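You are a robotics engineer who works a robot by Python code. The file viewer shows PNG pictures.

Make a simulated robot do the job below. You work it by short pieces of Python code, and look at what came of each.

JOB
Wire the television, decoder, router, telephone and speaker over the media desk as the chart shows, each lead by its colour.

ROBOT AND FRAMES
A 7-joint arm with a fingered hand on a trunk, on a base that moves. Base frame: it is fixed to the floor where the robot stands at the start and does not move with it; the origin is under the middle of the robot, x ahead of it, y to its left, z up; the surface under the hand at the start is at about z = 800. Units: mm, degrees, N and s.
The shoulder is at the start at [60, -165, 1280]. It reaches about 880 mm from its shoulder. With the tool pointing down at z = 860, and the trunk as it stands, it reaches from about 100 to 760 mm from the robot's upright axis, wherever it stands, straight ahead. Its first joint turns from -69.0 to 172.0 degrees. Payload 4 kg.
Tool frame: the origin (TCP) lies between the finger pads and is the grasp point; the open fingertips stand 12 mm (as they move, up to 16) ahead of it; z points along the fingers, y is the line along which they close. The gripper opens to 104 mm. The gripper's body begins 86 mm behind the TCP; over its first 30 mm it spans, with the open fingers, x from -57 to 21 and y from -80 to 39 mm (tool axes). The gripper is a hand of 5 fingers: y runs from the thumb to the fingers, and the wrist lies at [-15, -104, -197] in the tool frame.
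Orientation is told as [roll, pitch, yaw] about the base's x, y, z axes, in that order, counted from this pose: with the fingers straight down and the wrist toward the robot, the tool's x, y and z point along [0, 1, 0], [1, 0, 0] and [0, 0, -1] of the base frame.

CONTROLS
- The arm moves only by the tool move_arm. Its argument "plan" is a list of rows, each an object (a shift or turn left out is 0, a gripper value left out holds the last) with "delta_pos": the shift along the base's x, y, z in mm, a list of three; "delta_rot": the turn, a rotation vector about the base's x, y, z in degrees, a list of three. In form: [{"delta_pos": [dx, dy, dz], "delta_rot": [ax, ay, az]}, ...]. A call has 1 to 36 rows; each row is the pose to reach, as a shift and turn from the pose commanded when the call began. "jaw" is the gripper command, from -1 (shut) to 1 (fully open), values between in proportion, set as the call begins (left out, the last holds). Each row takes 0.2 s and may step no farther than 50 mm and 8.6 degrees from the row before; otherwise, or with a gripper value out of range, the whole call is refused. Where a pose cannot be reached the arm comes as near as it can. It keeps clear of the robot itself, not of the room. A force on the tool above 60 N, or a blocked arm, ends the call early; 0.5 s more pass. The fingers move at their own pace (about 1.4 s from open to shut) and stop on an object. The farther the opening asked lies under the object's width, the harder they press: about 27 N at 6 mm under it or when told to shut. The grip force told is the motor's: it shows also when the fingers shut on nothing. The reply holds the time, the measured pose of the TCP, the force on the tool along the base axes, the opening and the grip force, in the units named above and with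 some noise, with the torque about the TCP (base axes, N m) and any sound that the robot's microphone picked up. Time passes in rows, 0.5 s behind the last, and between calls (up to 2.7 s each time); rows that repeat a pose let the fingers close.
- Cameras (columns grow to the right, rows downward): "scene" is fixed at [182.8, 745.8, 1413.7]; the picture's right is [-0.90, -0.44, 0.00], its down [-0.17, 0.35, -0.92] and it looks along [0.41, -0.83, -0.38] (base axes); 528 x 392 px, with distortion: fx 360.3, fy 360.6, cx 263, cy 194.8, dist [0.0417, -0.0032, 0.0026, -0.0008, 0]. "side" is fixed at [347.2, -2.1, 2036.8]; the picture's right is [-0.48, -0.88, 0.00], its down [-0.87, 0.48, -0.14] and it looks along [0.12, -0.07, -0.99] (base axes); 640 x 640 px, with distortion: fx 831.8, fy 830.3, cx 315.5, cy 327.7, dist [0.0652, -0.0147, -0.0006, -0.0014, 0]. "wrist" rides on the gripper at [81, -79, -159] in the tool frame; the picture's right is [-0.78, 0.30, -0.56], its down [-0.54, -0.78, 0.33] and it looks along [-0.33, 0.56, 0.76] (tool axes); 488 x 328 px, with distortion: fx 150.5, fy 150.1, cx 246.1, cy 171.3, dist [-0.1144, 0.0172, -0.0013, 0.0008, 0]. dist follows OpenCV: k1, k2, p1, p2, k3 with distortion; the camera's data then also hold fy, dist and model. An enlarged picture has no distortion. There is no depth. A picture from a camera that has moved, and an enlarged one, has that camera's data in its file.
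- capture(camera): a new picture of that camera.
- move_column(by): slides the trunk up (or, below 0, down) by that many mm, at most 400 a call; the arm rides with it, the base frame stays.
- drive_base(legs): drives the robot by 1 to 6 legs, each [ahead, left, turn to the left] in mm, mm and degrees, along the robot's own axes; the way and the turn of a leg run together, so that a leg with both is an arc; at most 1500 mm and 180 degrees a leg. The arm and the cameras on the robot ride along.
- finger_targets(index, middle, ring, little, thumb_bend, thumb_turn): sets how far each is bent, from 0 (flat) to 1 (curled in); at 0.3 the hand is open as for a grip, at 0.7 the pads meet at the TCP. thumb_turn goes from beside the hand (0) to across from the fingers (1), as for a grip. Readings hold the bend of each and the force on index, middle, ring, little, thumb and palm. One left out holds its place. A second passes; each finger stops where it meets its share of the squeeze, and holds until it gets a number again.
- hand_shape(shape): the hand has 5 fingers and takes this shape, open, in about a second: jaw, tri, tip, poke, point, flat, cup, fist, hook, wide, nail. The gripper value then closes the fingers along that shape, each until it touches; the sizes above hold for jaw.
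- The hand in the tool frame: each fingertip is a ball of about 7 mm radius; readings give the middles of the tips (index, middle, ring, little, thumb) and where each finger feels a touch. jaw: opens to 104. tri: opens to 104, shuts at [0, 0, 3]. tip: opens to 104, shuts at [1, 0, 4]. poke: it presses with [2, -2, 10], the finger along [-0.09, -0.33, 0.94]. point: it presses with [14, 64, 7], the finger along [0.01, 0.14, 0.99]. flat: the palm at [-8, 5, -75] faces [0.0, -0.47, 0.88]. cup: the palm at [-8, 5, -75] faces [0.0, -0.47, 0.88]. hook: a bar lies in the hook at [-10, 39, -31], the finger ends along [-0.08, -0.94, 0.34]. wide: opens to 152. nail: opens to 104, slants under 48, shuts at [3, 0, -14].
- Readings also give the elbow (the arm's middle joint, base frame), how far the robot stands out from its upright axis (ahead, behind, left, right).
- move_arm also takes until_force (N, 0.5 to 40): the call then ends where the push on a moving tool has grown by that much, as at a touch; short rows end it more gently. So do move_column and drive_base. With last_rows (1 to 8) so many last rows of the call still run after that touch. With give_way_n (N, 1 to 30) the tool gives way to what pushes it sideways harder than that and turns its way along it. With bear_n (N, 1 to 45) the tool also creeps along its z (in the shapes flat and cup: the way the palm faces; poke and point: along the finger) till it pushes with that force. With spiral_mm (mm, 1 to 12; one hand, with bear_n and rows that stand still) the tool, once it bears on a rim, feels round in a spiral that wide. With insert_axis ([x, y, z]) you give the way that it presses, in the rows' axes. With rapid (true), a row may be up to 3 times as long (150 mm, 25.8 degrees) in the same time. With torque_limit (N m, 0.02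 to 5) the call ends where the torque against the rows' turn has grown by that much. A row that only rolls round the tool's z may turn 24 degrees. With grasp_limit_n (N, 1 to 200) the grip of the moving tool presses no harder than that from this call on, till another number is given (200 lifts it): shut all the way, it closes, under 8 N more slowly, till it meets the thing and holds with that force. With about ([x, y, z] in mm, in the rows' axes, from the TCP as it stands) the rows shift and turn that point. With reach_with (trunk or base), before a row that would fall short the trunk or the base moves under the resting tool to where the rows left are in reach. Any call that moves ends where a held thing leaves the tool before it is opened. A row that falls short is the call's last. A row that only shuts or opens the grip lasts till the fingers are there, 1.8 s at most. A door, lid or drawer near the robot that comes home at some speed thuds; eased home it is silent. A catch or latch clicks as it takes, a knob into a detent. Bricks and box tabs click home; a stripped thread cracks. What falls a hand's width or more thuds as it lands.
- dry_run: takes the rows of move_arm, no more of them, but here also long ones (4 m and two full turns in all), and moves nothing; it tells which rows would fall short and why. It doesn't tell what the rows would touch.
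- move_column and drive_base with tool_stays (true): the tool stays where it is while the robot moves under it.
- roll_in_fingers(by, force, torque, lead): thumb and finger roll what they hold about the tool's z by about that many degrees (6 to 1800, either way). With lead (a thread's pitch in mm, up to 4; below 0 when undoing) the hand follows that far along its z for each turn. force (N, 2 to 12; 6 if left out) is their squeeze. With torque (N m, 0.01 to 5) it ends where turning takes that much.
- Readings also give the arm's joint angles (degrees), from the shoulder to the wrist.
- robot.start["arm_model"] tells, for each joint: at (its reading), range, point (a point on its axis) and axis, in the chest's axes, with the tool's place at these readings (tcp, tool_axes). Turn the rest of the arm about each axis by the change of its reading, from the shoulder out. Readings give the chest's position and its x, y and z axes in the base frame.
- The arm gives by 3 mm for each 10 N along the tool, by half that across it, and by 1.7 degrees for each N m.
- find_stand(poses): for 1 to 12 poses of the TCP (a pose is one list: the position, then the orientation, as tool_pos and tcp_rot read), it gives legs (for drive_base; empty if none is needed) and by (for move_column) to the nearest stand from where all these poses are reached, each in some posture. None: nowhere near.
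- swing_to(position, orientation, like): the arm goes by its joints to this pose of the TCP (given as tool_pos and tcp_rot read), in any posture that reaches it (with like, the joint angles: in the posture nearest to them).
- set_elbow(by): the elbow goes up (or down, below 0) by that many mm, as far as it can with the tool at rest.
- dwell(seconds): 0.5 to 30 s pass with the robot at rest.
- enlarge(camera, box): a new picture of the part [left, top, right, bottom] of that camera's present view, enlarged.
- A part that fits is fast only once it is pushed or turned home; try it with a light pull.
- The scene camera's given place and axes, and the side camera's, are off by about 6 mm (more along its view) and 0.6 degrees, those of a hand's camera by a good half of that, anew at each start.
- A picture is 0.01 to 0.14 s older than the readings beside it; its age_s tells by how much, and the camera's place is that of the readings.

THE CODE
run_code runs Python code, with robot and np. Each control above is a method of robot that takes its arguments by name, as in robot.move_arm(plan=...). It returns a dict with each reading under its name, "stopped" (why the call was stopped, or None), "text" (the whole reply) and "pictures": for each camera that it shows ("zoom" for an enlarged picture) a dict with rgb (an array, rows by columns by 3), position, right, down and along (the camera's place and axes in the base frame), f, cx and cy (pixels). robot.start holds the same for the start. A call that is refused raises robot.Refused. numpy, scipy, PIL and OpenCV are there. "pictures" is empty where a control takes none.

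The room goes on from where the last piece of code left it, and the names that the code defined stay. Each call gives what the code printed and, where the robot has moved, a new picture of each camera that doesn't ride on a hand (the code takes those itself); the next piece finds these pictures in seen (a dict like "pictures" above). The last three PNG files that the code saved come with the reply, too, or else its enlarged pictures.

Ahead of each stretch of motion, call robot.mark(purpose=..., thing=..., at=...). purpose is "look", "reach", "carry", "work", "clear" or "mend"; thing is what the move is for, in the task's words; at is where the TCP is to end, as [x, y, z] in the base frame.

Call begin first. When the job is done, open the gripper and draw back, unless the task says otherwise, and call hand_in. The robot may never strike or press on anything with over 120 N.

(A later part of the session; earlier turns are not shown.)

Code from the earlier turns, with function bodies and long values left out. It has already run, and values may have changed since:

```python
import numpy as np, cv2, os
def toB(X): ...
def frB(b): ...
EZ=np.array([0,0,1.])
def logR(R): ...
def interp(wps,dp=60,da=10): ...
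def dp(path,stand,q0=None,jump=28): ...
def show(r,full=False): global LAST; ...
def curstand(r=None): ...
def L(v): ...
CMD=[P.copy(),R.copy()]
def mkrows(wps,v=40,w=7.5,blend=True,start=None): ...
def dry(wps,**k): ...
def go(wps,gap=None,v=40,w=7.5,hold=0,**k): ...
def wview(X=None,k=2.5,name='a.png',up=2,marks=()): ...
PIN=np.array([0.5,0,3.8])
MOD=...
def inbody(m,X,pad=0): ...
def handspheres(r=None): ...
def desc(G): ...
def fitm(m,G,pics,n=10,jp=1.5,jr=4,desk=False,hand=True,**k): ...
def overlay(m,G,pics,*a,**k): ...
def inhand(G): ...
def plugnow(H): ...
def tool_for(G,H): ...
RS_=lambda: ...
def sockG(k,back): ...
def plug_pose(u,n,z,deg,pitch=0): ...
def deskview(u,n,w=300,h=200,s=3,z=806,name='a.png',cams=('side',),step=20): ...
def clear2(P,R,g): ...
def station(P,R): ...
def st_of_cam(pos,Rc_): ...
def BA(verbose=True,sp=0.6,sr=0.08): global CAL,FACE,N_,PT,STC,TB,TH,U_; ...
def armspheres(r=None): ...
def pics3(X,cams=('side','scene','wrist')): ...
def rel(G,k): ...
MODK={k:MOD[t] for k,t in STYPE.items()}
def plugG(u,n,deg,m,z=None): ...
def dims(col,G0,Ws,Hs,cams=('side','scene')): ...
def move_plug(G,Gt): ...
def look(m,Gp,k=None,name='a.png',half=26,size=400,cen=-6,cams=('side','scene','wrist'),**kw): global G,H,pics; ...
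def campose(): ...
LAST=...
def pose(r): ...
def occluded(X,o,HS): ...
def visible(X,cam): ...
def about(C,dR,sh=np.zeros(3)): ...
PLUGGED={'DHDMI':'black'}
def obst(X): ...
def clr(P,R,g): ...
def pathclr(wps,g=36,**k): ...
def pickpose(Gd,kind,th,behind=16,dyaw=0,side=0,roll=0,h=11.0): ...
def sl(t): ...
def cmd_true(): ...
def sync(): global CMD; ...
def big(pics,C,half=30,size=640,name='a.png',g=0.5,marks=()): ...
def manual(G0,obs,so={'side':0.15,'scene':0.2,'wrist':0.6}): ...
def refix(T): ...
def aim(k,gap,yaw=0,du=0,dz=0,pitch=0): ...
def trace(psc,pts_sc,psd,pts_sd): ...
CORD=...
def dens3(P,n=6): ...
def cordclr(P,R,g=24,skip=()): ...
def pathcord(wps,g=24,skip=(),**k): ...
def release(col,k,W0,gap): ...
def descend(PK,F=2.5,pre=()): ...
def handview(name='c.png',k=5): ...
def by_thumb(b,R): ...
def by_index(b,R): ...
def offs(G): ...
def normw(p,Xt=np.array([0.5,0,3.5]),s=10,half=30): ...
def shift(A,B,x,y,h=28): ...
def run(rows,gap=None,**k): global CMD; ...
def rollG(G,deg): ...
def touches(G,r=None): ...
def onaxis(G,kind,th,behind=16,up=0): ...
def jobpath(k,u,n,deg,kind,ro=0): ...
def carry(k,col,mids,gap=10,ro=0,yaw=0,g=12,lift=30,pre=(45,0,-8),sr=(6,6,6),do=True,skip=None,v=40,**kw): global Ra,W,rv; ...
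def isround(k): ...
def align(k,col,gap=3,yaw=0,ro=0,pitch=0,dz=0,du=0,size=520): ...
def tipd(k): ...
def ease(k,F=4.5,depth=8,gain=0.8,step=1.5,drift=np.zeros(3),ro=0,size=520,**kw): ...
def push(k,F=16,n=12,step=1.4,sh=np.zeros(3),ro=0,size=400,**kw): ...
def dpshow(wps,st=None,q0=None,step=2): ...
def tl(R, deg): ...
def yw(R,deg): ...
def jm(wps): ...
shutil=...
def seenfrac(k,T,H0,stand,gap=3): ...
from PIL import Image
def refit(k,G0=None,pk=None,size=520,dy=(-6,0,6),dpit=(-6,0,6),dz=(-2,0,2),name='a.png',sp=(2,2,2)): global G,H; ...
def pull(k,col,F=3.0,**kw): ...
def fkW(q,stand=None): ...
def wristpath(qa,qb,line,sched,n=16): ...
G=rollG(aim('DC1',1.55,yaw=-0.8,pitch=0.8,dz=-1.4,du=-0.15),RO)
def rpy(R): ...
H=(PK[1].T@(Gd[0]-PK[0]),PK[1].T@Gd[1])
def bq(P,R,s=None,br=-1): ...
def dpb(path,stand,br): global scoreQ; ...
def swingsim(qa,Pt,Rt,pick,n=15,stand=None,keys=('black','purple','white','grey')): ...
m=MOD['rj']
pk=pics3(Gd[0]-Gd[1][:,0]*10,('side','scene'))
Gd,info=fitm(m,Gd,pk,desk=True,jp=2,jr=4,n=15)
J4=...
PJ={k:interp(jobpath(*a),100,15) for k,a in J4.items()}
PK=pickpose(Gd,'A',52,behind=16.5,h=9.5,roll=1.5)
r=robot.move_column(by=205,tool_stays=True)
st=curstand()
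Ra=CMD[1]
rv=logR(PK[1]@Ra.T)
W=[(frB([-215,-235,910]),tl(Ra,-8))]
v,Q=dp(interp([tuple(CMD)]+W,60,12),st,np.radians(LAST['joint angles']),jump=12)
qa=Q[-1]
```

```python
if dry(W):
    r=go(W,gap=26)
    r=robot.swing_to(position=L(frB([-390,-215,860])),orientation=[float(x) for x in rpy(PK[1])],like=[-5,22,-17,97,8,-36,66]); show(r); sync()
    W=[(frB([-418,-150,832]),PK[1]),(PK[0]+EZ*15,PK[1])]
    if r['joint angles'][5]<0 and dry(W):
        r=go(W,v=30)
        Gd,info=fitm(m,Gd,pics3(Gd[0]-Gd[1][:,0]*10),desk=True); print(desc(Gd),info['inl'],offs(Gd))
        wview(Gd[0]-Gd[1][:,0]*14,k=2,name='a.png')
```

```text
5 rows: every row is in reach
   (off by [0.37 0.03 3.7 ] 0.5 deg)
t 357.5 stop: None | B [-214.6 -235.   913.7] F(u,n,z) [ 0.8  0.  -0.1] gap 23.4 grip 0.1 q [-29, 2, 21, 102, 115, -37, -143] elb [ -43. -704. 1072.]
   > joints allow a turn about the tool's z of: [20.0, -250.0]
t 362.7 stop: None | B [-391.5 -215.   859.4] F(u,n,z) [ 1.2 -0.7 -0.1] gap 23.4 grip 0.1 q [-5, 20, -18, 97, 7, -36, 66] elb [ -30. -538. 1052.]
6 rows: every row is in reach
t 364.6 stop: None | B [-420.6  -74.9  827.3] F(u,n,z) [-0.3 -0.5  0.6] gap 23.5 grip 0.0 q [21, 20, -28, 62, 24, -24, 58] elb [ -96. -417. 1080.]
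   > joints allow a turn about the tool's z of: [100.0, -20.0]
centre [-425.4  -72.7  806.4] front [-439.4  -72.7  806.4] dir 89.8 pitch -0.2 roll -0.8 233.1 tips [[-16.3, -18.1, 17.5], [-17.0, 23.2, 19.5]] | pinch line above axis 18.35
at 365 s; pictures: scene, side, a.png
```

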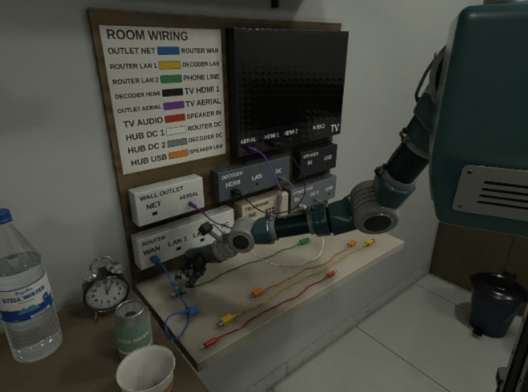

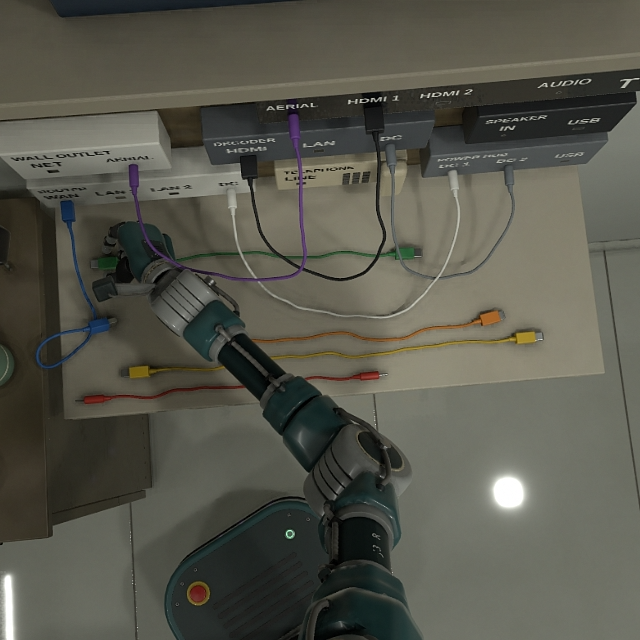

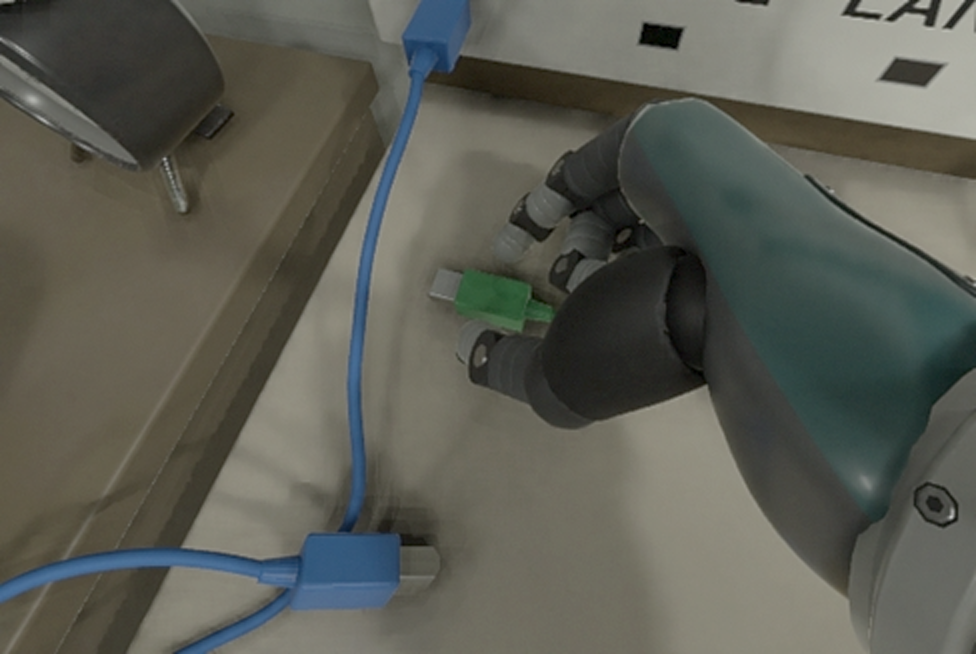

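```python
PK=pickpose(Gd,'A',52,behind=16.5,h=9.5,roll=1.5)
r=descend(PK,F=3); print(offs(Gd))
r=run([(CMD[0]-EZ*0.6,CMD[1])]*4,gap=0,grasp_limit_n=24); print(r['finger forces'])
look(m,Gd,None,'b.png',sr=(4,4,4),sp=(2,2,1),size=400); print(offs(G),touches(G))
mids=[((-400,-160,840),0.15),((-335,-165,885),0.7)]
carry('LAN2','green',mids,gap=9,yaw=-2,lift=14,pre=(55,0,0),skip=('grey','black','green'),do=False)
```

```text
t 365.4 stop: None | B [-419.9  -72.9  815.2] F(u,n,z) [-0.8 -0.2  0. ] gap 23.5 grip 0.0 q [22, 19, -29, 58, 26, -22, 56] elb [ -99. -412. 1082.]
   > joints allow a turn about the tool's z of: [90.0, -10.0]
   (resynced, off by 7.7 mm 0.6 deg)
t 367.6 stop: stopped in row 8: the force on the tool changed by as much as was asked; the commanded pose now lies on the row's line, as far along as the tool got | B [-417.9  -71.9  813.1] F(u,n,z) [0.5 0.6 3.9] gap 25.3 grip 0.1 q [22, 19, -29, 58, 26, -21, 56] elb [-103. -410. 1082.]
   > touch: [[-5.2, 20.9, 10.9], -, -, -, -]
   > joints allow a turn about the tool's z of: [90.0, -10.0]
   > stopped in row 8: the force on the tool changed by as much as was asked; the commanded pose now lies on the row's line, as far along as the tool got
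[2.5, 0.0, 0.0, 0.0, 0.1, 0.0] [[-420.3, -51.9, 810.0], [-419.9, -93.3, 811.4]]
tips [[-19.0, -20.9, 3.2], [-19.6, 20.5, 5.3]] | pinch line above axis 4.25
   (off by [ 2.3   0.63 -0.8 ] 0.7 deg)
t 369.7 stop: None | B [-417.5  -71.9  811.7] F(u,n,z) [0.8 1.3 3. ] gap 7.1 grip 23.8 q [22, 19, -29, 57, 26, -21, 56] elb [-104. -412. 1082.]
   > mean force: [0.99, -1.01, 4.02]
   > touch: [[0.5, 7.8, 5.0], -, -, -, [-0.3, -7.1, 3.3]]
   > joints allow a turn about the tool's z of: [90.0, -10.0]
[27.0, 0.1, 0.1, 0.0, 23.4, 0.0]
centre [-425.5  -72.3  806.3] front [-439.4  -72.7  806.6] dir 91.6 pitch 1.1 roll -0.2 {'sd': array([0.15, 0.19, 0.3 , 0.92, 0.68, 0.44]), 'inl': 159.4, 'n': 401, 'off': [[-0.0, -0.0], [-0.1, -0.1], [0.4, 1.0]], 'next': [158.7, 158.5, 158.1]}
tips [[-19.0, -11.1, 2.7], [-19.9, 11.9, 3.3]] | pinch line above axis 3.01 [[-18.8, -8.0, 1.6], [-19.8, 6.9, 2.9]]
turn 94 [35.0, 64.1, 92.4, 109.0, 116.7, 124.0, 128.1, 125.6, 124.7, 122.9, 110.7, 91.0, 71.4, 50.7, 38.8, 30.2]
{'purple': [-19, 16, 45, 48, 46, 44, 39, 36, 33, 31, 22, 8, 1, -14, -5, -5], 'blue': [32, 31, 43, 56, 66, 76, 85, 95, 104, 114, 119, 123, 123, 119, 114, 112], 'white': [77, 80, 89, 95, 98, 102, 107, 104, 101, 99, 91, 76, 64, 55, 49, 47]}
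margin 14.4 [ 33.   7. -30.  56. -26. -95. 156.]
16 rows: every row is in reach
at 370 s; pictures: scene, side, b.png
```

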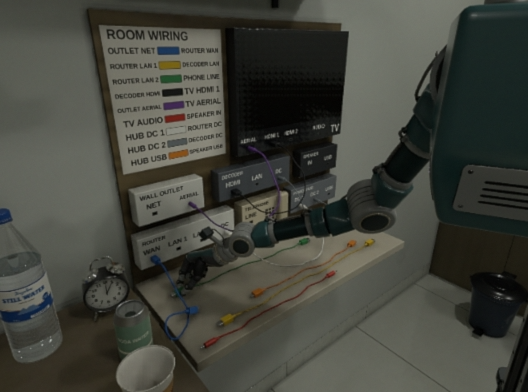

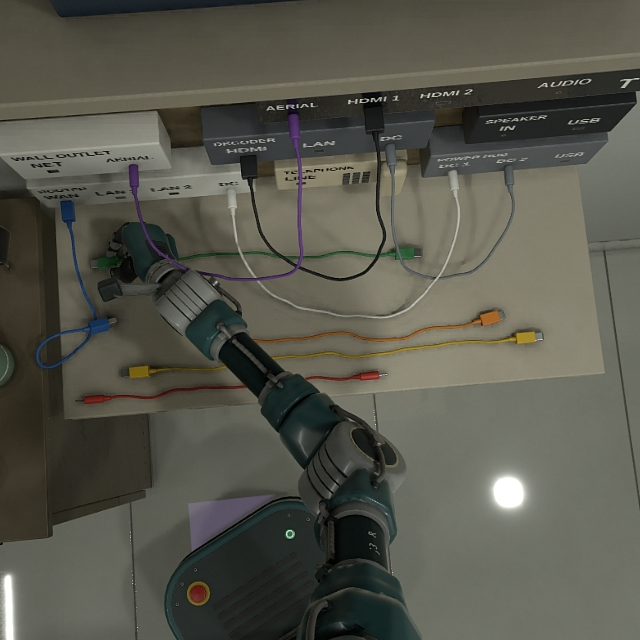

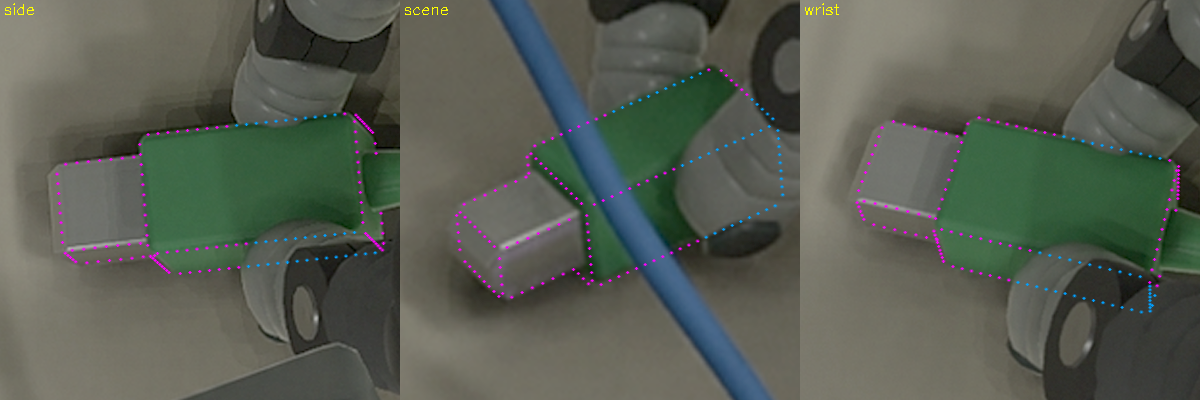

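```python
T2=tool_for(aim('LAN2',9,yaw=-2),H); Ra=CMD[1]; rv=logR(T2[1]@Ra.T)
robot.mark(purpose='carry',thing='green plug to router LAN 2',at=L(T2[0]))
r=go([(CMD[0]+EZ*13-N_*3,Ra),(frB([-395,-135,835]),sl(0.1))],v=28)
p=robot.enlarge(camera='side',box=[80,150,320,390])['pictures']['zoom']; Image.fromarray(p['rgb']).save('c.png')
```

```text
(off by [ 2.16  0.79 -1.2 ] 0.6 deg)
t 371.1 stop: None | B [-392.8 -134.2  833.8] F(u,n,z) [-0.   0.5  0. ] gap 6.9 grip 10.7 q [4, 13, -14, 81, 2, -34, 69] elb [ -88. -510. 1047.]
   > touch: [[1.1, 6.2, 4.8], -, -, -, [-0.1, -8.6, 3.2]]
   > joints allow a turn about the tool's z of: [160.0, -130.0]
at 371 s; pictures: scene, side, c.png
```

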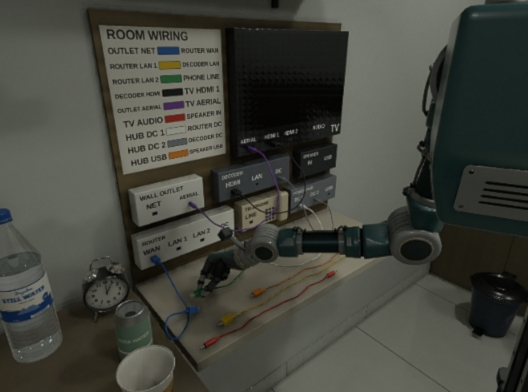

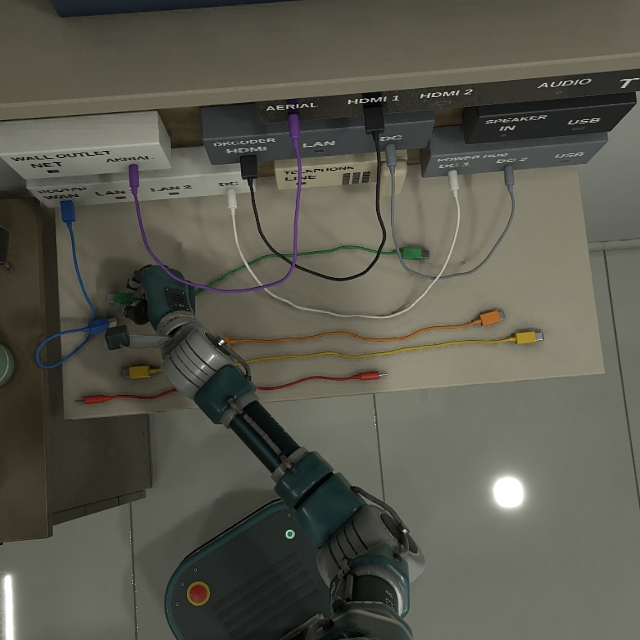

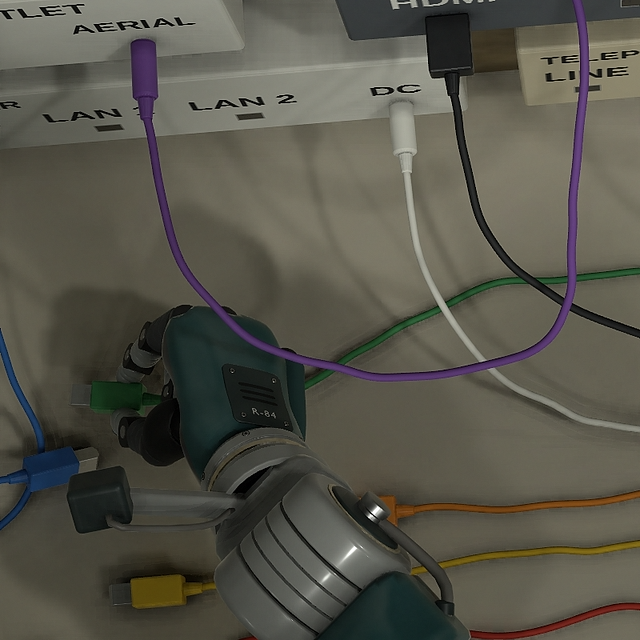

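```python
T1=tool_for(aim('LAN2',55,yaw=-2),H)
W=[(frB([-335,-160,878]),sl(0.68)),(T1[0],sl(0.97)),T2]
print(pathclr(W,g=14),pathcord(W,g=14,skip=('grey','black','green')))
if dry(W):
    r=go(W); look(m,plugnow(H),'LAN2','a.png',sr=(6,6,6),sp=(2,2,2),size=520); print(offs(G),touches(G))
```

```text
[92.2, 101.0, 109.7, 113.4, 114.3, 114.3, 116.0, 115.2, 101.8, 85.0, 68.7, 50.2, 38.4, 30.0] {'purple': [34, 37, 35, 34, 35, 33, 31, 28, 18, 8, -1, -14, -5, -5], 'blue': [50, 59, 67, 76, 85, 94, 103, 112, 117, 121, 122, 118, 113, 112], 'white': [74, 77, 81, 88, 95, 94, 93, 91, 83, 71, 62, 54, 48, 46]}
14 rows: every row is in reach
   (off by [ 2.22 -1.58 -3.05] 0.6 deg)
t 374.5 stop: None | B [-307.5  -44.1  892.3] F(u,n,z) [0.  0.2 0. ] gap 7.4 grip 10.7 q [30, 0, -14, 56, -42, -90, 149] elb [-222. -417. 1092.]
   > touch: [[1.3, 7.4, 4.1], -, -, -, [0.5, -9.3, 2.3]]
   > joints allow a turn about the tool's z of: [190.0, -210.0]
tip du 2.50 dn -9.77 dz -1.23 | yaw -2.3 pitch 1.0 roll 3.3 {'sd': array([0.2 , 0.17, 0.46, 0.88, 0.89, 0.36]), 'inl': 135.4, 'n': 307, 'off': [[-0.0, -0.0], [-0.0, -0.0], [0.6, 0.2]], 'next': [135.0, 134.8, 134.8]}
tips [[-19.6, -11.5, 1.6], [-20.1, 14.1, 1.9]] | pinch line above axis 1.76 [[-19.5, -7.5, 2.0], [-20.4, 9.3, 2.4]]
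at 374 s; pictures: scene, side, a.png
```

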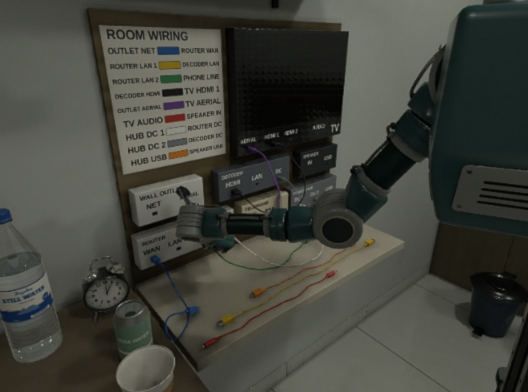

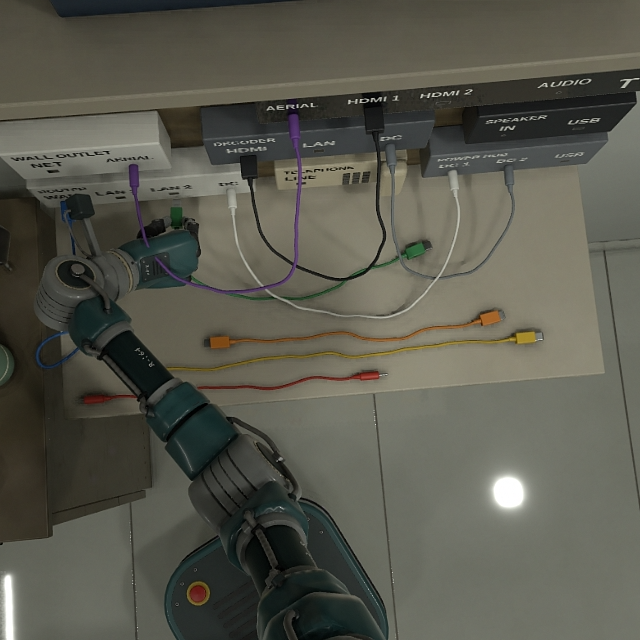

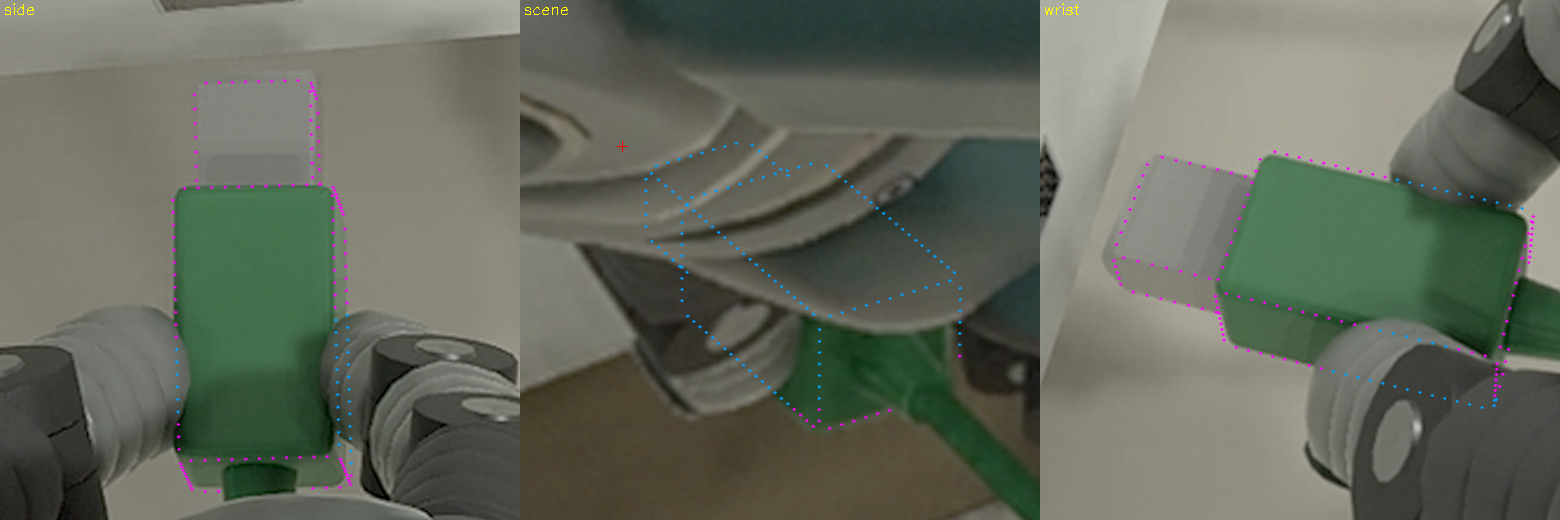

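```python
align('LAN2','green',3.2,yaw=-2)
```

```text
(off by [ 2.5   0.71 -1.79] 0.4 deg)
t 375.3 stop: None | B [-309.8  -35.2  895.4] F(u,n,z) [-0.4 -0.2 -0.2] gap 7.0 grip 10.6 q [34, -1, -15, 50, -43, -91, 149] elb [-229. -404. 1105.]
   > touch: [[1.9, 6.7, 5.7], -, -, -, [0.7, -8.9, 3.3]]
   > joints allow a turn about the tool's z of: [50.0, -200.0]
tip du -0.62 dn -0.48 dz 0.39 | yaw -1.4 pitch 1.3 roll -1.1 {'sd': array([0.2 , 0.17, 0.41, 0.93, 0.77, 0.4 ]), 'inl': 138.6, 'n': 294, 'off': [[0.1, 0.0], [-0.0, -0.1], [-0.1, 0.7]], 'next': [138.4, 138.2, 137.5]}
tips [[-20.0, -12.2, 2.9], [-20.4, 13.5, 3.8]] | pinch line above axis 3.34 [[-18.5, -7.6, 2.4], [-19.9, 8.2, 3.5]]
at 375 s; pictures: scene, side, a.png
```

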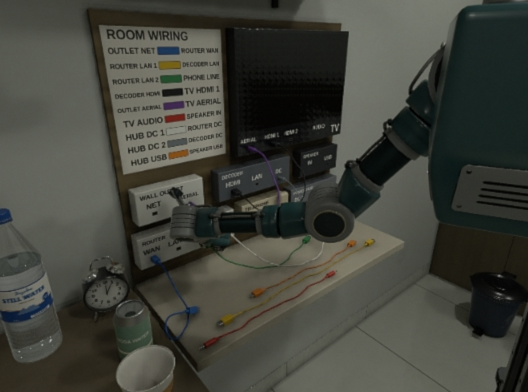

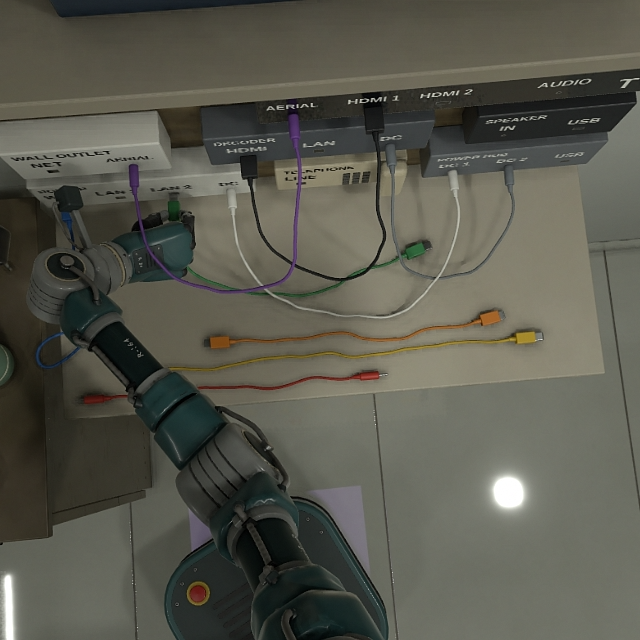

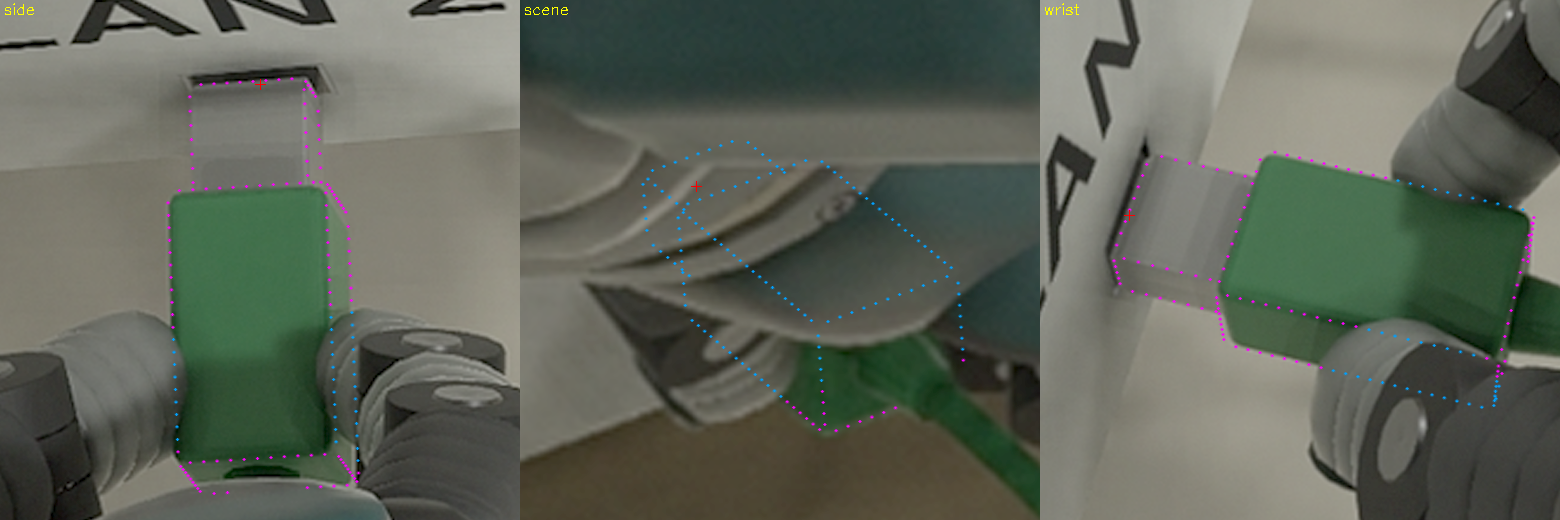

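```python
ease('LAN2',F=4.5,depth=8,gain=0.6,size=400)
if tipd('LAN2')[1]>2.5:
    shutil.copy('a.png','b.png'); f=G[1][:,0]
    sh=(U_*(f@U_)+EZ*f[2])*22; print('straighten',toB(frB([0,0,0])+sh).round(1))
    ok=push('LAN2',F=17,n=12,step=1.4,sh=sh,grasp_limit_n=26); print(ok)
```

```text
(off by [ 1.11 -0.77 -0.95] 0.5 deg)
t 376.9 stop: None | B [-310.9  -27.7  896. ] F(u,n,z) [ 0.4 -3.9  0.1] gap 7.2 grip 23.9 q [35, -1, -14, 47, -43, -90, 149] elb [-240. -396. 1109.]
   > touch: [[0.6, 8.0, 4.0], -, -, -, [0.1, -8.5, 3.4]]
   > joints allow a turn about the tool's z of: [40.0, -200.0]
[24.7, 0.0, 0.0, 0.0, 23.7, 0.0]
tip du -0.51 dn 4.75 dz 0.26 | yaw -1.9 pitch 0.4 roll 1.6 {'sd': array([0.22, 0.19, 0.45, 1.  , 0.97, 0.47]), 'inl': 102.6, 'n': 231, 'off': [[0.0, -0.1], [-0.1, -0.0], [0.9, 0.5]], 'next': [101.1, 92.9, 86.0]}
tips [[-17.7, -11.1, 3.7], [-19.0, 13.2, 4.1]] | pinch line above axis 3.89 [[-18.3, -7.6, 3.7], [-18.2, 8.9, 2.9]]
straighten [0.7 0.  0.2]
   (resynced, off by 10.9 mm 1.2 deg)
t 380.1 stop: stopped in row 12: the force on the tool changed by as much as was asked; the commanded pose now lies on the row's line, as far along as the tool got | B [-309.2  -20.7  895.8] F(u,n,z) [ 1.3 -8.3  3. ] gap 6.6 grip 26.5 q [38, -1, -14, 43, -43, -88, 150] elb [-246. -386. 1123.]
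   > touch: [[0.7, 7.8, 4.5], -, -, -, [-0.8, -8.0, 2.7]]
   > joints allow a turn about the tool's z of: [40.0, -200.0]
   > heard: snap
   > stopped in row 12: the force on the tool changed by as much as was asked; the commanded pose now lies on the row's line, as far along as the tool got
[27.9, 0.0, 0.0, 0.0, 26.7, 0.0]
tip du -0.20 dn 11.70 dz 0.04 | yaw 0.5 pitch 0.4 roll -1.3 {'sd': array([0.38, 0.19, 0.43, 1.  , 0.99, 0.58]), 'inl': 74.3, 'n': 166, 'off': [[0.0, -0.0], [0.0, -0.1], [0.0, 0.5]], 'next': [71.9, 71.7, 71.3]}
tips [[-18.3, -12.7, 2.4], [-19.3, 12.8, 4.3]] | pinch line above axis 3.36 [[-18.3, -7.7, 3.0], [-19.0, 8.2, 3.4]]
True
at 380 s; pictures: scene, side, b.png, a.png
```

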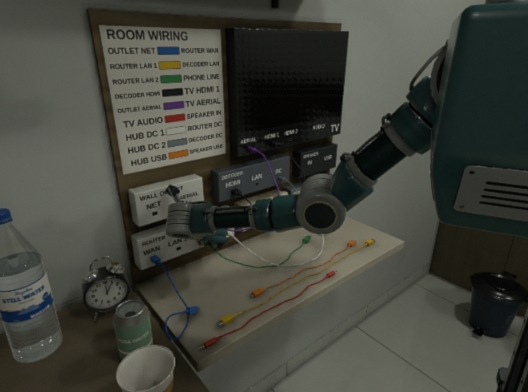

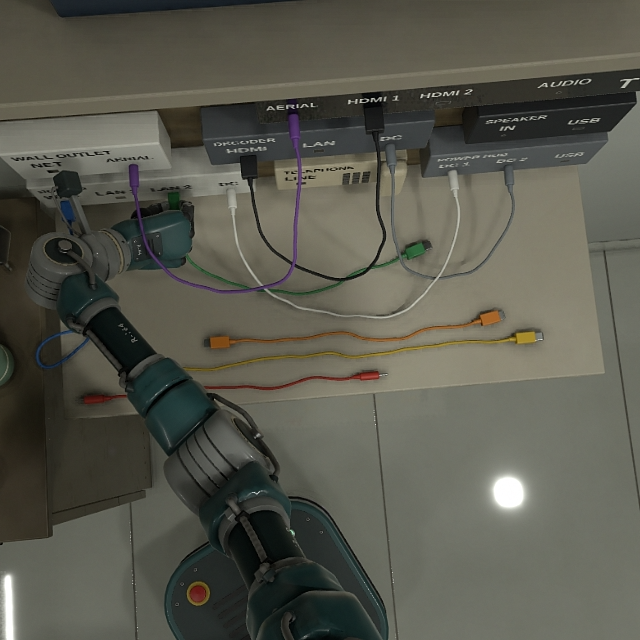

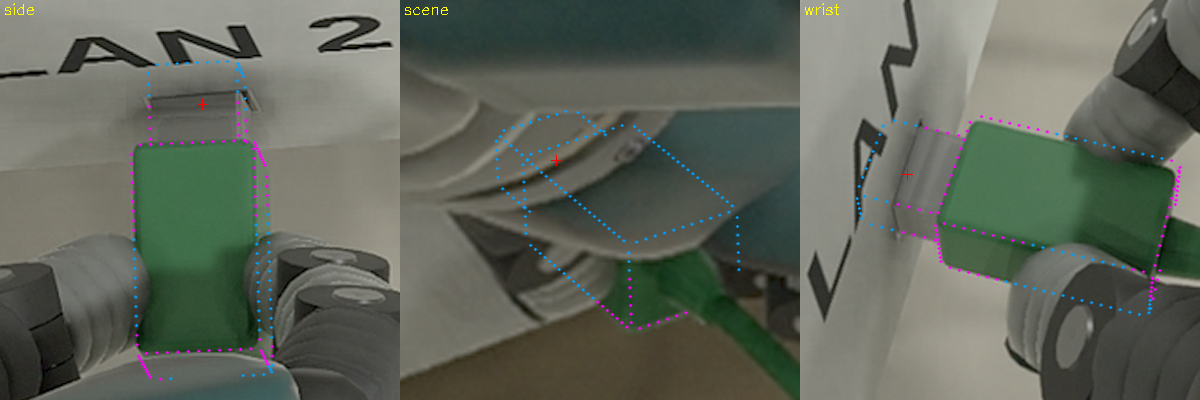

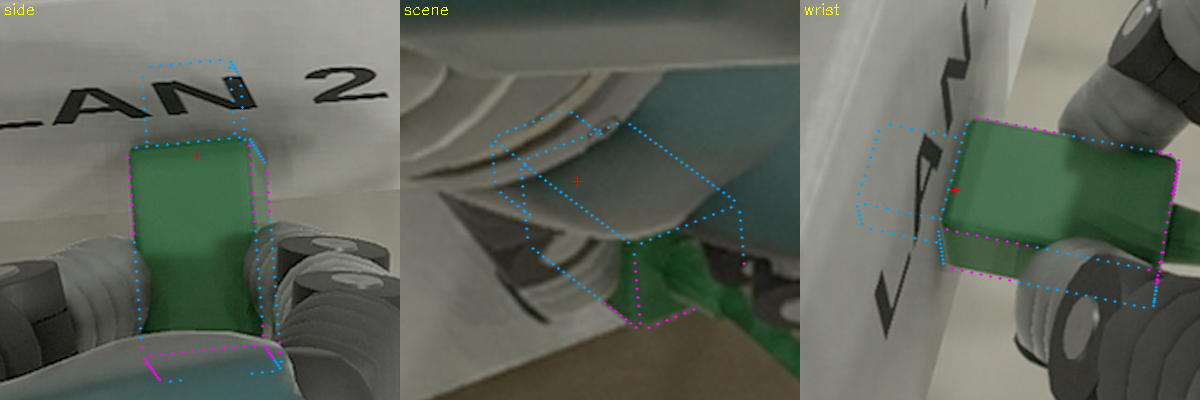

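```python
for k,v in CORD.items(): print(k,np.round(np.array(v)).astype(int).tolist() if len(v)<20 else len(v))
```

```text
black [[-191, -36, 1014], [-188, -77, 997], [-176, -109, 984], [-151, -134, 976], [-109, -155, 980], [-56, -147, 991], [-54, -156, 1037], [-42, -135, 1077], [-43, -99, 1103], [-44, -58, 1132]]
purple [[-343, -37, 1017], [-341, -66, 1002], [-334, -110, 991], [-311, -143, 982], [-270, -159, 977], [-221, -167, 982], [-184, -170, 1004], [-149, -150, 1037], [-142, -132, 1080], [-138, -101, 1114], [-133, -41, 1138]]
blue [[-459, -40, 889], [-462, -90, 850], [-450, -150, 803], [-475, -200, 802], [-520, -220, 800], [-535, -200, 800], [-500, -170, 805], [-460, -169, 808]]
grey [[-14, -40, 1014], [-12, -80, 1000], [0, -125, 965], [30, -160, 915], [75, -170, 875], [125, -150, 860], [158, -100, 872], [166, -40, 889]]
white [[86, -40, 889], [84, -90, 880], [62, -150, 858], [20, -195, 830], [-50, -205, 812], [-130, -190, 822], [-195, -145, 845], [-222, -90, 875], [-229, -40, 889]]
green [[-403, -73, 805], [-340, -78, 802], [-260, -71, 802], [-200, -73, 802], [-110, -88, 802], [-4, -94, 805]]
at 380 s; pictures: none, as the robot has not moved
```

```python
r=pull('LAN2','green')
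look(MODK['LAN2'],aim('LAN2',-MODK['LAN2']['l']+0.2),'LAN2','a.png',sr=(3,3,3),sp=(2.5,0.8,0.8),size=450)
print(toB(CMD[0]).round(1),LAST['contact_force'])
```

```text
(off by [ 0.4   4.09 -0.4 ] 0.3 deg)
t 381.1 stop: None | B [-309.4  -22.2  895.8] F(u,n,z) [-0.9  3.2  1.1] gap 5.9 grip 25.7 q [36, -1, -14, 46, -43, -89, 149] elb [-235. -392. 1112.]
   > touch: [[-0.2, 8.5, 3.1], -, -, -, [0.3, -8.2, 3.1]]
   > joints allow a turn about the tool's z of: [40.0, -200.0]
tip du -0.26 dn 12.11 dz 0.53 | yaw 0.9 pitch 1.4 roll -1.0 {'sd': array([0.28, 0.2 , 0.46, 0.99, 1.11, 0.6 ]), 'inl': 74.0, 'n': 156, 'off': [[0.0, 0.0], [-0.0, -0.1], [0.0, 0.1]], 'next': [73.9, 73.9, 73.8]}
[-309.8  -26.3  896.2] [3.3, -0.5, 1.1]
at 381 s; pictures: scene, side, a.png
```

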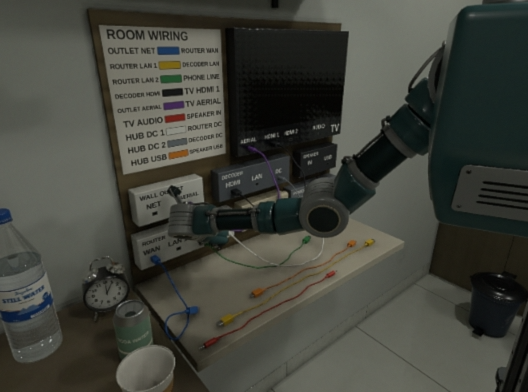

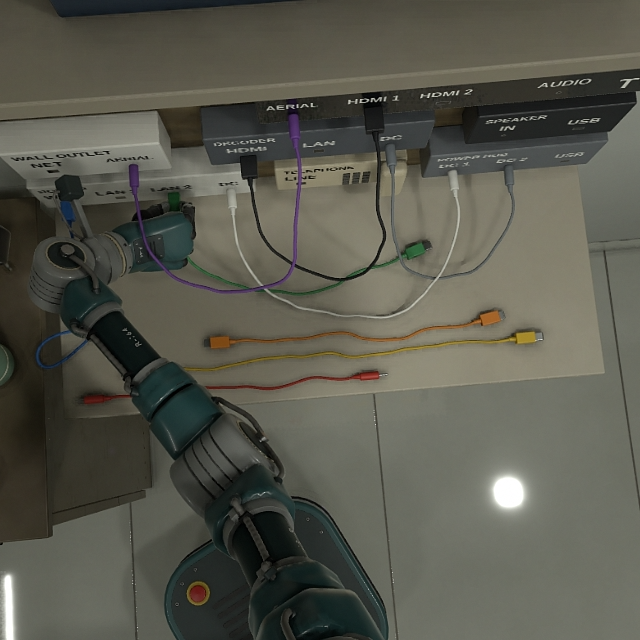

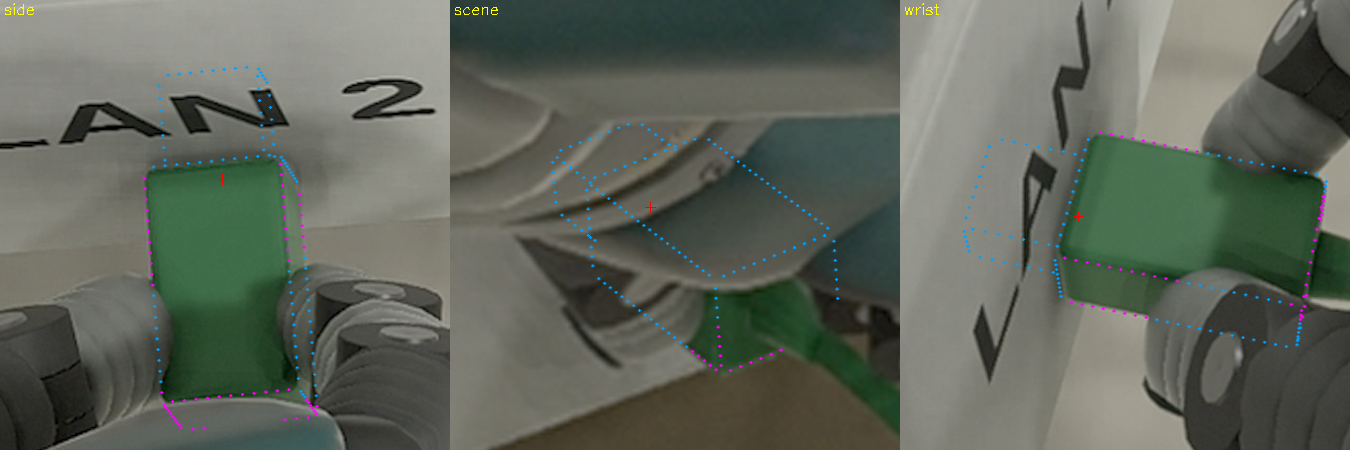

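```python
PLUGGED['LAN2']='green'
print(PIN, {k:{a:b for a,b in v.items() if np.isscalar(b)} for k,v in MOD.items()})
for k,kind,th in (('LAN1','A',52),('LINE','B',38),('LINE','A',52),('DLAN','B',38),('DLAN','A',52),('NET','B',38),('NET','A',52),('HUSB','B',38),('SUSB','B',38),('SUSB','A',52),('SIN','B',38),('SIN','A',52),('AUDIO','B',38),('AUDIO','A',52)):
    mm=MODK[k]; Gd=plugG(0,-200,0,mm); PK=pickpose(Gd,kind,th,h=8.5); H0=(PK[1].T@(Gd[0]-PK[0]),PK[1].T@Gd[1])
    T=tool_for(aim(k,-mm['l']),H0); print(k,kind,'wrist',toB(T[0]+T[1]@np.array([-15,-104,-197.])).round(),'cam',toB(T[0]+T[1]@np.array([81,-79,-159.])).round(),clr(*T,26),cordclr(*T,26),bq(*T)[0])
```

```text
[0.5 0.  3.8] {'hdmi': {'k': 'box', 'L': 28, 'W': 21, 'H': 11.2, 'l': 9, 'w': 14, 'h': 4.5}, 'rj': {'k': 'box', 'L': 28, 'W': 16, 'H': 12.8, 'l': 11.7, 'w': 11.7, 'h': 8}, 'usb': {'k': 'box', 'L': 28, 'W': 17, 'H': 11.2, 'l': 9, 'w': 12, 'h': 4.5}, 'dc': {'k': 'cyl', 'L': 28, 'W': 12.8, 'H': 12.8, 'l': 9, 'w': 5.5, 'h': 5.5}, 'aer': {'k': 'cyl', 'L': 28, 'W': 11.9, 'H': 11.9, 'l': 13, 'w': 3.5, 'h': 3.5}, 'aud': {'k': 'cyl', 'L': 28, 'W': 11.8, 'H': 11.8, 'l': 13, 'w': 3.5, 'h': 3.5}}
LAN1 A wrist [-488. -152. 1041.] cam [-463.  -53. 1070.] (4.9, 2, 94.7) {'black': (158, 9), 'purple': (25, 9), 'blue': (37, 10), 'grey': (332, 9), 'white': (113, 3), 'green': (93, 11)} 15
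LINE B wrist [ -25. -165. 1028.] cam [ -50. -194.  929.] (4.1, 2, 89.2) {'black': (-30, 13), 'purple': (54, 13), 'blue': (285, 0), 'grey': (17, 13), 'white': (58, 0), 'green': (98, 1)} 70
LINE A wrist [-233. -152. 1041.] cam [-208.  -53. 1070.] (4.9, 2, 94.7) {'black': (-35, 13), 'purple': (0, 13), 'blue': (250, 13), 'grey': (83, 9), 'white': (61, 10), 'green': (94, 7)} 32
DLAN B wrist [   0. -165. 1153.] cam [ -25. -194. 1054.] (4.1, 2, 99.0) {'black': (-28, 13), 'purple': (7, 9), 'blue': (341, 1), 'grey': (49, 10), 'white': (154, 1), 'green': (214, 2)} 52
DLAN A wrist [-208. -152. 1166.] cam [-183.  -53. 1195.] (4.9, 2, 99.0) {'black': (31, 3), 'purple': (-23, 13), 'blue': (337, 13), 'grey': (50, 3), 'white': (156, 11), 'green': (214, 2)} 23
NET B wrist [-335. -165. 1153.] cam [-360. -194. 1054.] (4.1, 2, 99.0) {'black': (182, 13), 'purple': (54, 10), 'blue': (118, 2), 'grey': (323, 13), 'white': (215, 10), 'green': (209, 11)} 58
NET A wrist [-543. -152. 1166.] cam [-518.  -53. 1195.] (4.9, 2, 99.0) {'black': (204, 3), 'purple': (55, 3), 'blue': (119, 11), 'grey': (381, 0), 'white': (218, 1), 'green': (207, 2)} 16
HUSB B wrist [ 351. -165. 1029.] cam [ 326. -194.  930.] (4.1, 2, 90.0) {'black': (271, 3), 'purple': (369, 3), 'blue': (660, 0), 'grey': (40, 1), 'white': (117, 0), 'green': (234, 0)} -99
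SUSB B wrist [ 330. -165. 1153.] cam [ 305. -194. 1054.] (4.1, 2, 99.0) {'black': (229, 3), 'purple': (323, 3), 'blue': (656, 0), 'grey': (125, 2), 'white': (164, 1), 'green': (293, 1)} 6
SUSB A wrist [ 122. -152. 1166.] cam [ 147.  -53. 1195.] (4.9, 2, 99.0) {'black': (141, 13), 'purple': (226, 13), 'blue': (610, 13), 'grey': (126, 11), 'white': (166, 11), 'green': (298, 11)} 53
SIN B wrist [ 235. -165. 1153.] cam [ 210. -194. 1054.] (4.1, 2, 99.0) {'black': (135, 3), 'purple': (229, 5), 'blue': (564, 0), 'grey': (102, 0), 'white': (121, 2), 'green': (241, 1)} 31
SIN A wrist [  27. -152. 1166.] cam [  52.  -53. 1195.] (4.9, 2, 99.0) {'black': (61, 13), 'purple': (136, 13), 'blue': (527, 13), 'grey': (103, 13), 'white': (122, 11), 'green': (243, 11)} 45
AUDIO B wrist [ 270. -165. 1273.] cam [ 245. -194. 1174.] (4.1, 2, 99.0) {'black': (167, 0), 'purple': (254, 0), 'blue': (637, 1), 'grey': (188, 1), 'white': (244, 2), 'green': (361, 2)} 40
AUDIO A wrist [  62. -152. 1286.] cam [  87.  -53. 1315.] (4.9, 2, 99.0) {'black': (149, 13), 'purple': (222, 13), 'blue': (621, 13), 'grey': (192, 11), 'white': (245, 11), 'green': (362, 11)} 38
at 381 s; pictures: none, as the robot has not moved
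```

```python
P,R=CMD
W0=[(P+EZ*8-N_*10,R),(P+EZ*14-N_*50-U_*4,R),(P+EZ*10-N_*105-U_*10,R)]
print(pathclr(W0,g=26,v=14)); print(pathcord(W0,g=26,v=14,skip=('green',)))
r=release('green','LAN2',W0,26)
deskview(-250,-150,560,320,2,name='a.png',cams=('side','scene'),step=50)
```

```text
[1.5, 1.1, 2.5, 12.1, 23.8, 35.8, 48.2, 60.7, 69.5, 73.3]
{'black': [89, 89, 91, 94, 98, 102, 106, 110, 114, 116], 'purple': [-4, -9, -15, -12, -5, -10, -11, -1, 7, 10], 'blue': [107, 108, 109, 112, 114, 117, 120, 123, 125, 126], 'grey': [263, 262, 263, 264, 266, 268, 271, 274, 277, 278], 'white': [45, 48, 53, 58, 62, 66, 70, 74, 77, 79]}
   (off by [ 1.61  1.38 -2.5 ] 0.3 deg)
t 385.7 stop: None | B [-318.2 -129.9  903.7] F(u,n,z) [0.7 0.6 0.2] gap 27.0 grip 0.0 q [19, -2, -20, 73, -46, -102, 147] elb [-206. -472. 1065.]
   > joints allow a turn about the tool's z of: [50.0, -220.0]
at 386 s; pictures: scene, side, a.png
```

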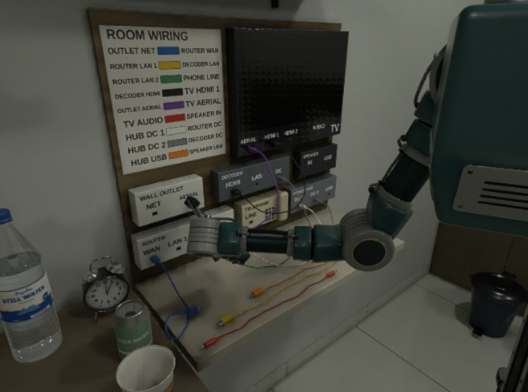

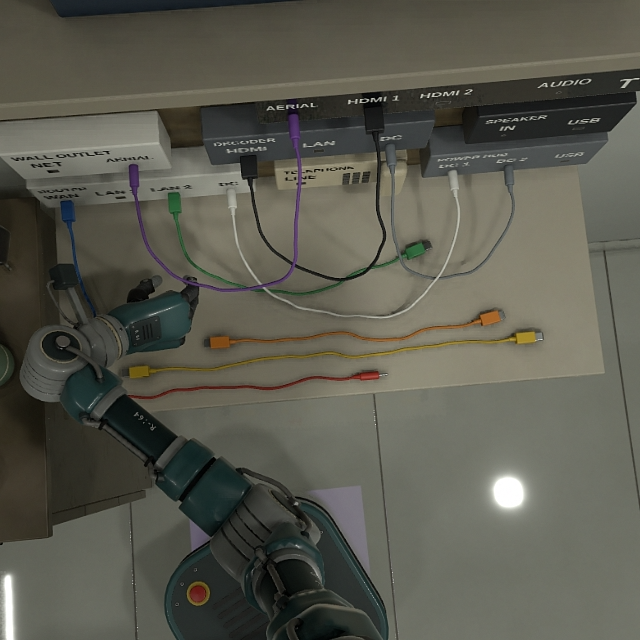

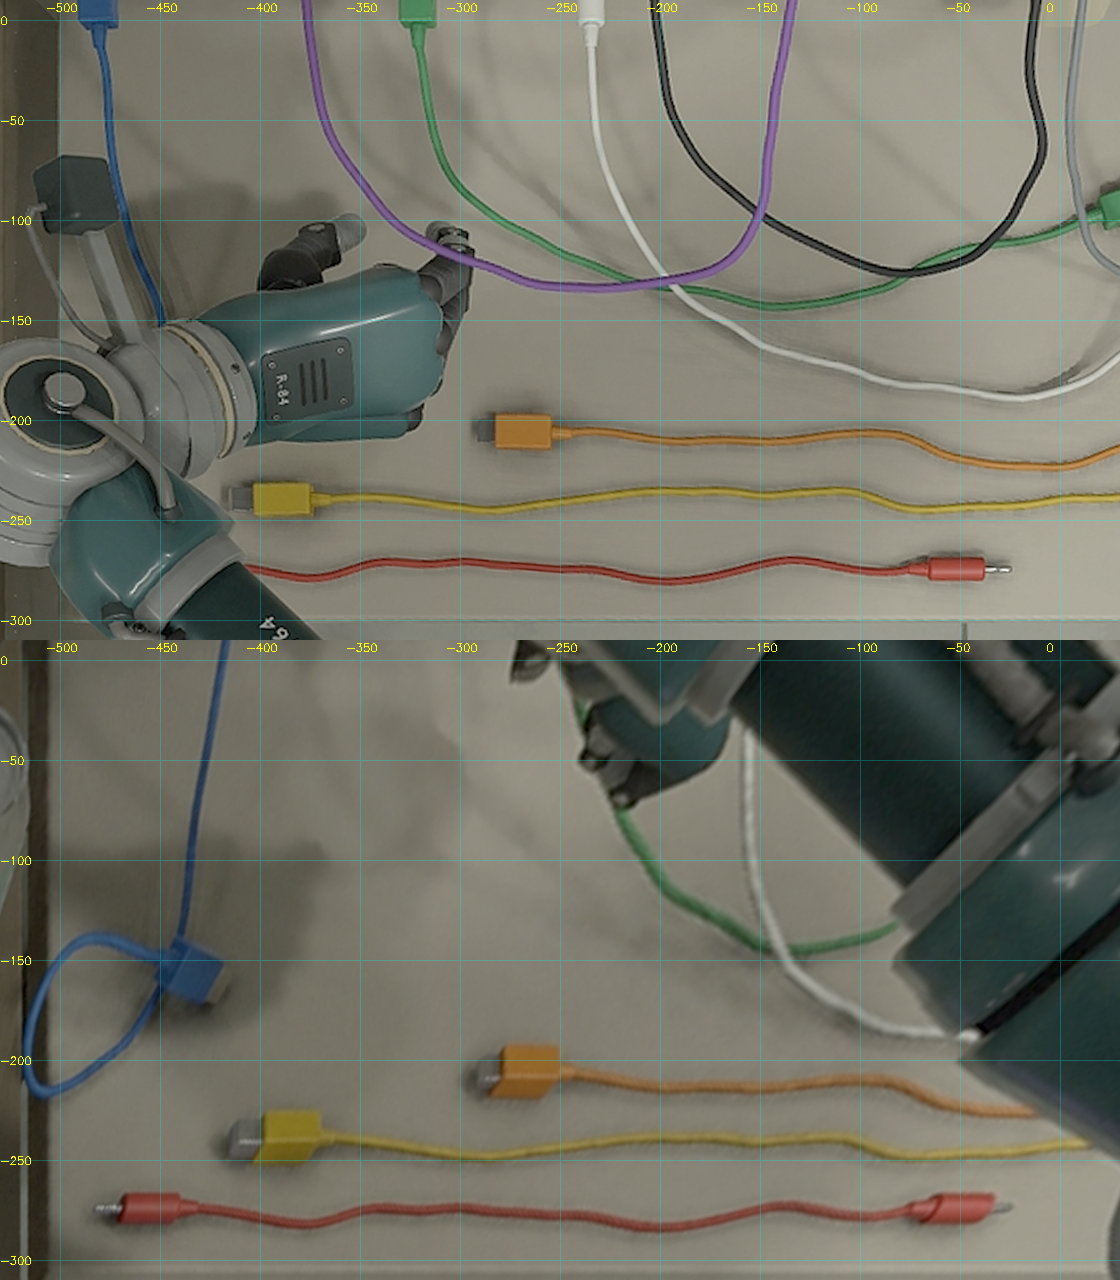

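```python
m=MOD['rj']
look(m,plugG(-388,-239,90,m),None,'a.png',cams=('side','scene'),desk=True,hand=False,sr=(1,1,5),sp=(3,3,0.5),cen=-10); GyL=G
look(m,plugG(38,-93,-72,m),None,'b.png',cams=('side',),desk=True,hand=False,sr=(1,1,8),sp=(4,4,0.5),cen=-10); GgR=G
```

```text
centre [-388.1 -239.9  806.4] front [-402.1 -239.8  806.3] dir 89.9 pitch -0.4 roll -0.0 {'sd': array([0.14, 0.17, 0.26, 0.51, 0.47, 0.31]), 'inl': 198.1, 'n': 375, 'off': [[0.1, 0.1], [-0.2, -0.0]], 'next': [197.5, 197.4, 197.4]}
centre [ 33.8 -92.9 806.5] front [ 47.1 -88.5 806.4] dir -71.8 pitch -0.3 roll 0.3 {'sd': array([0.22, 0.2 , 0.5 , 0.6 , 0.84, 0.37]), 'inl': 103.1, 'n': 183, 'off': [[-0.0, 0.0]], 'next': [103.0, 79.2, 78.4]}
at 386 s; pictures: a.png, b.png
```

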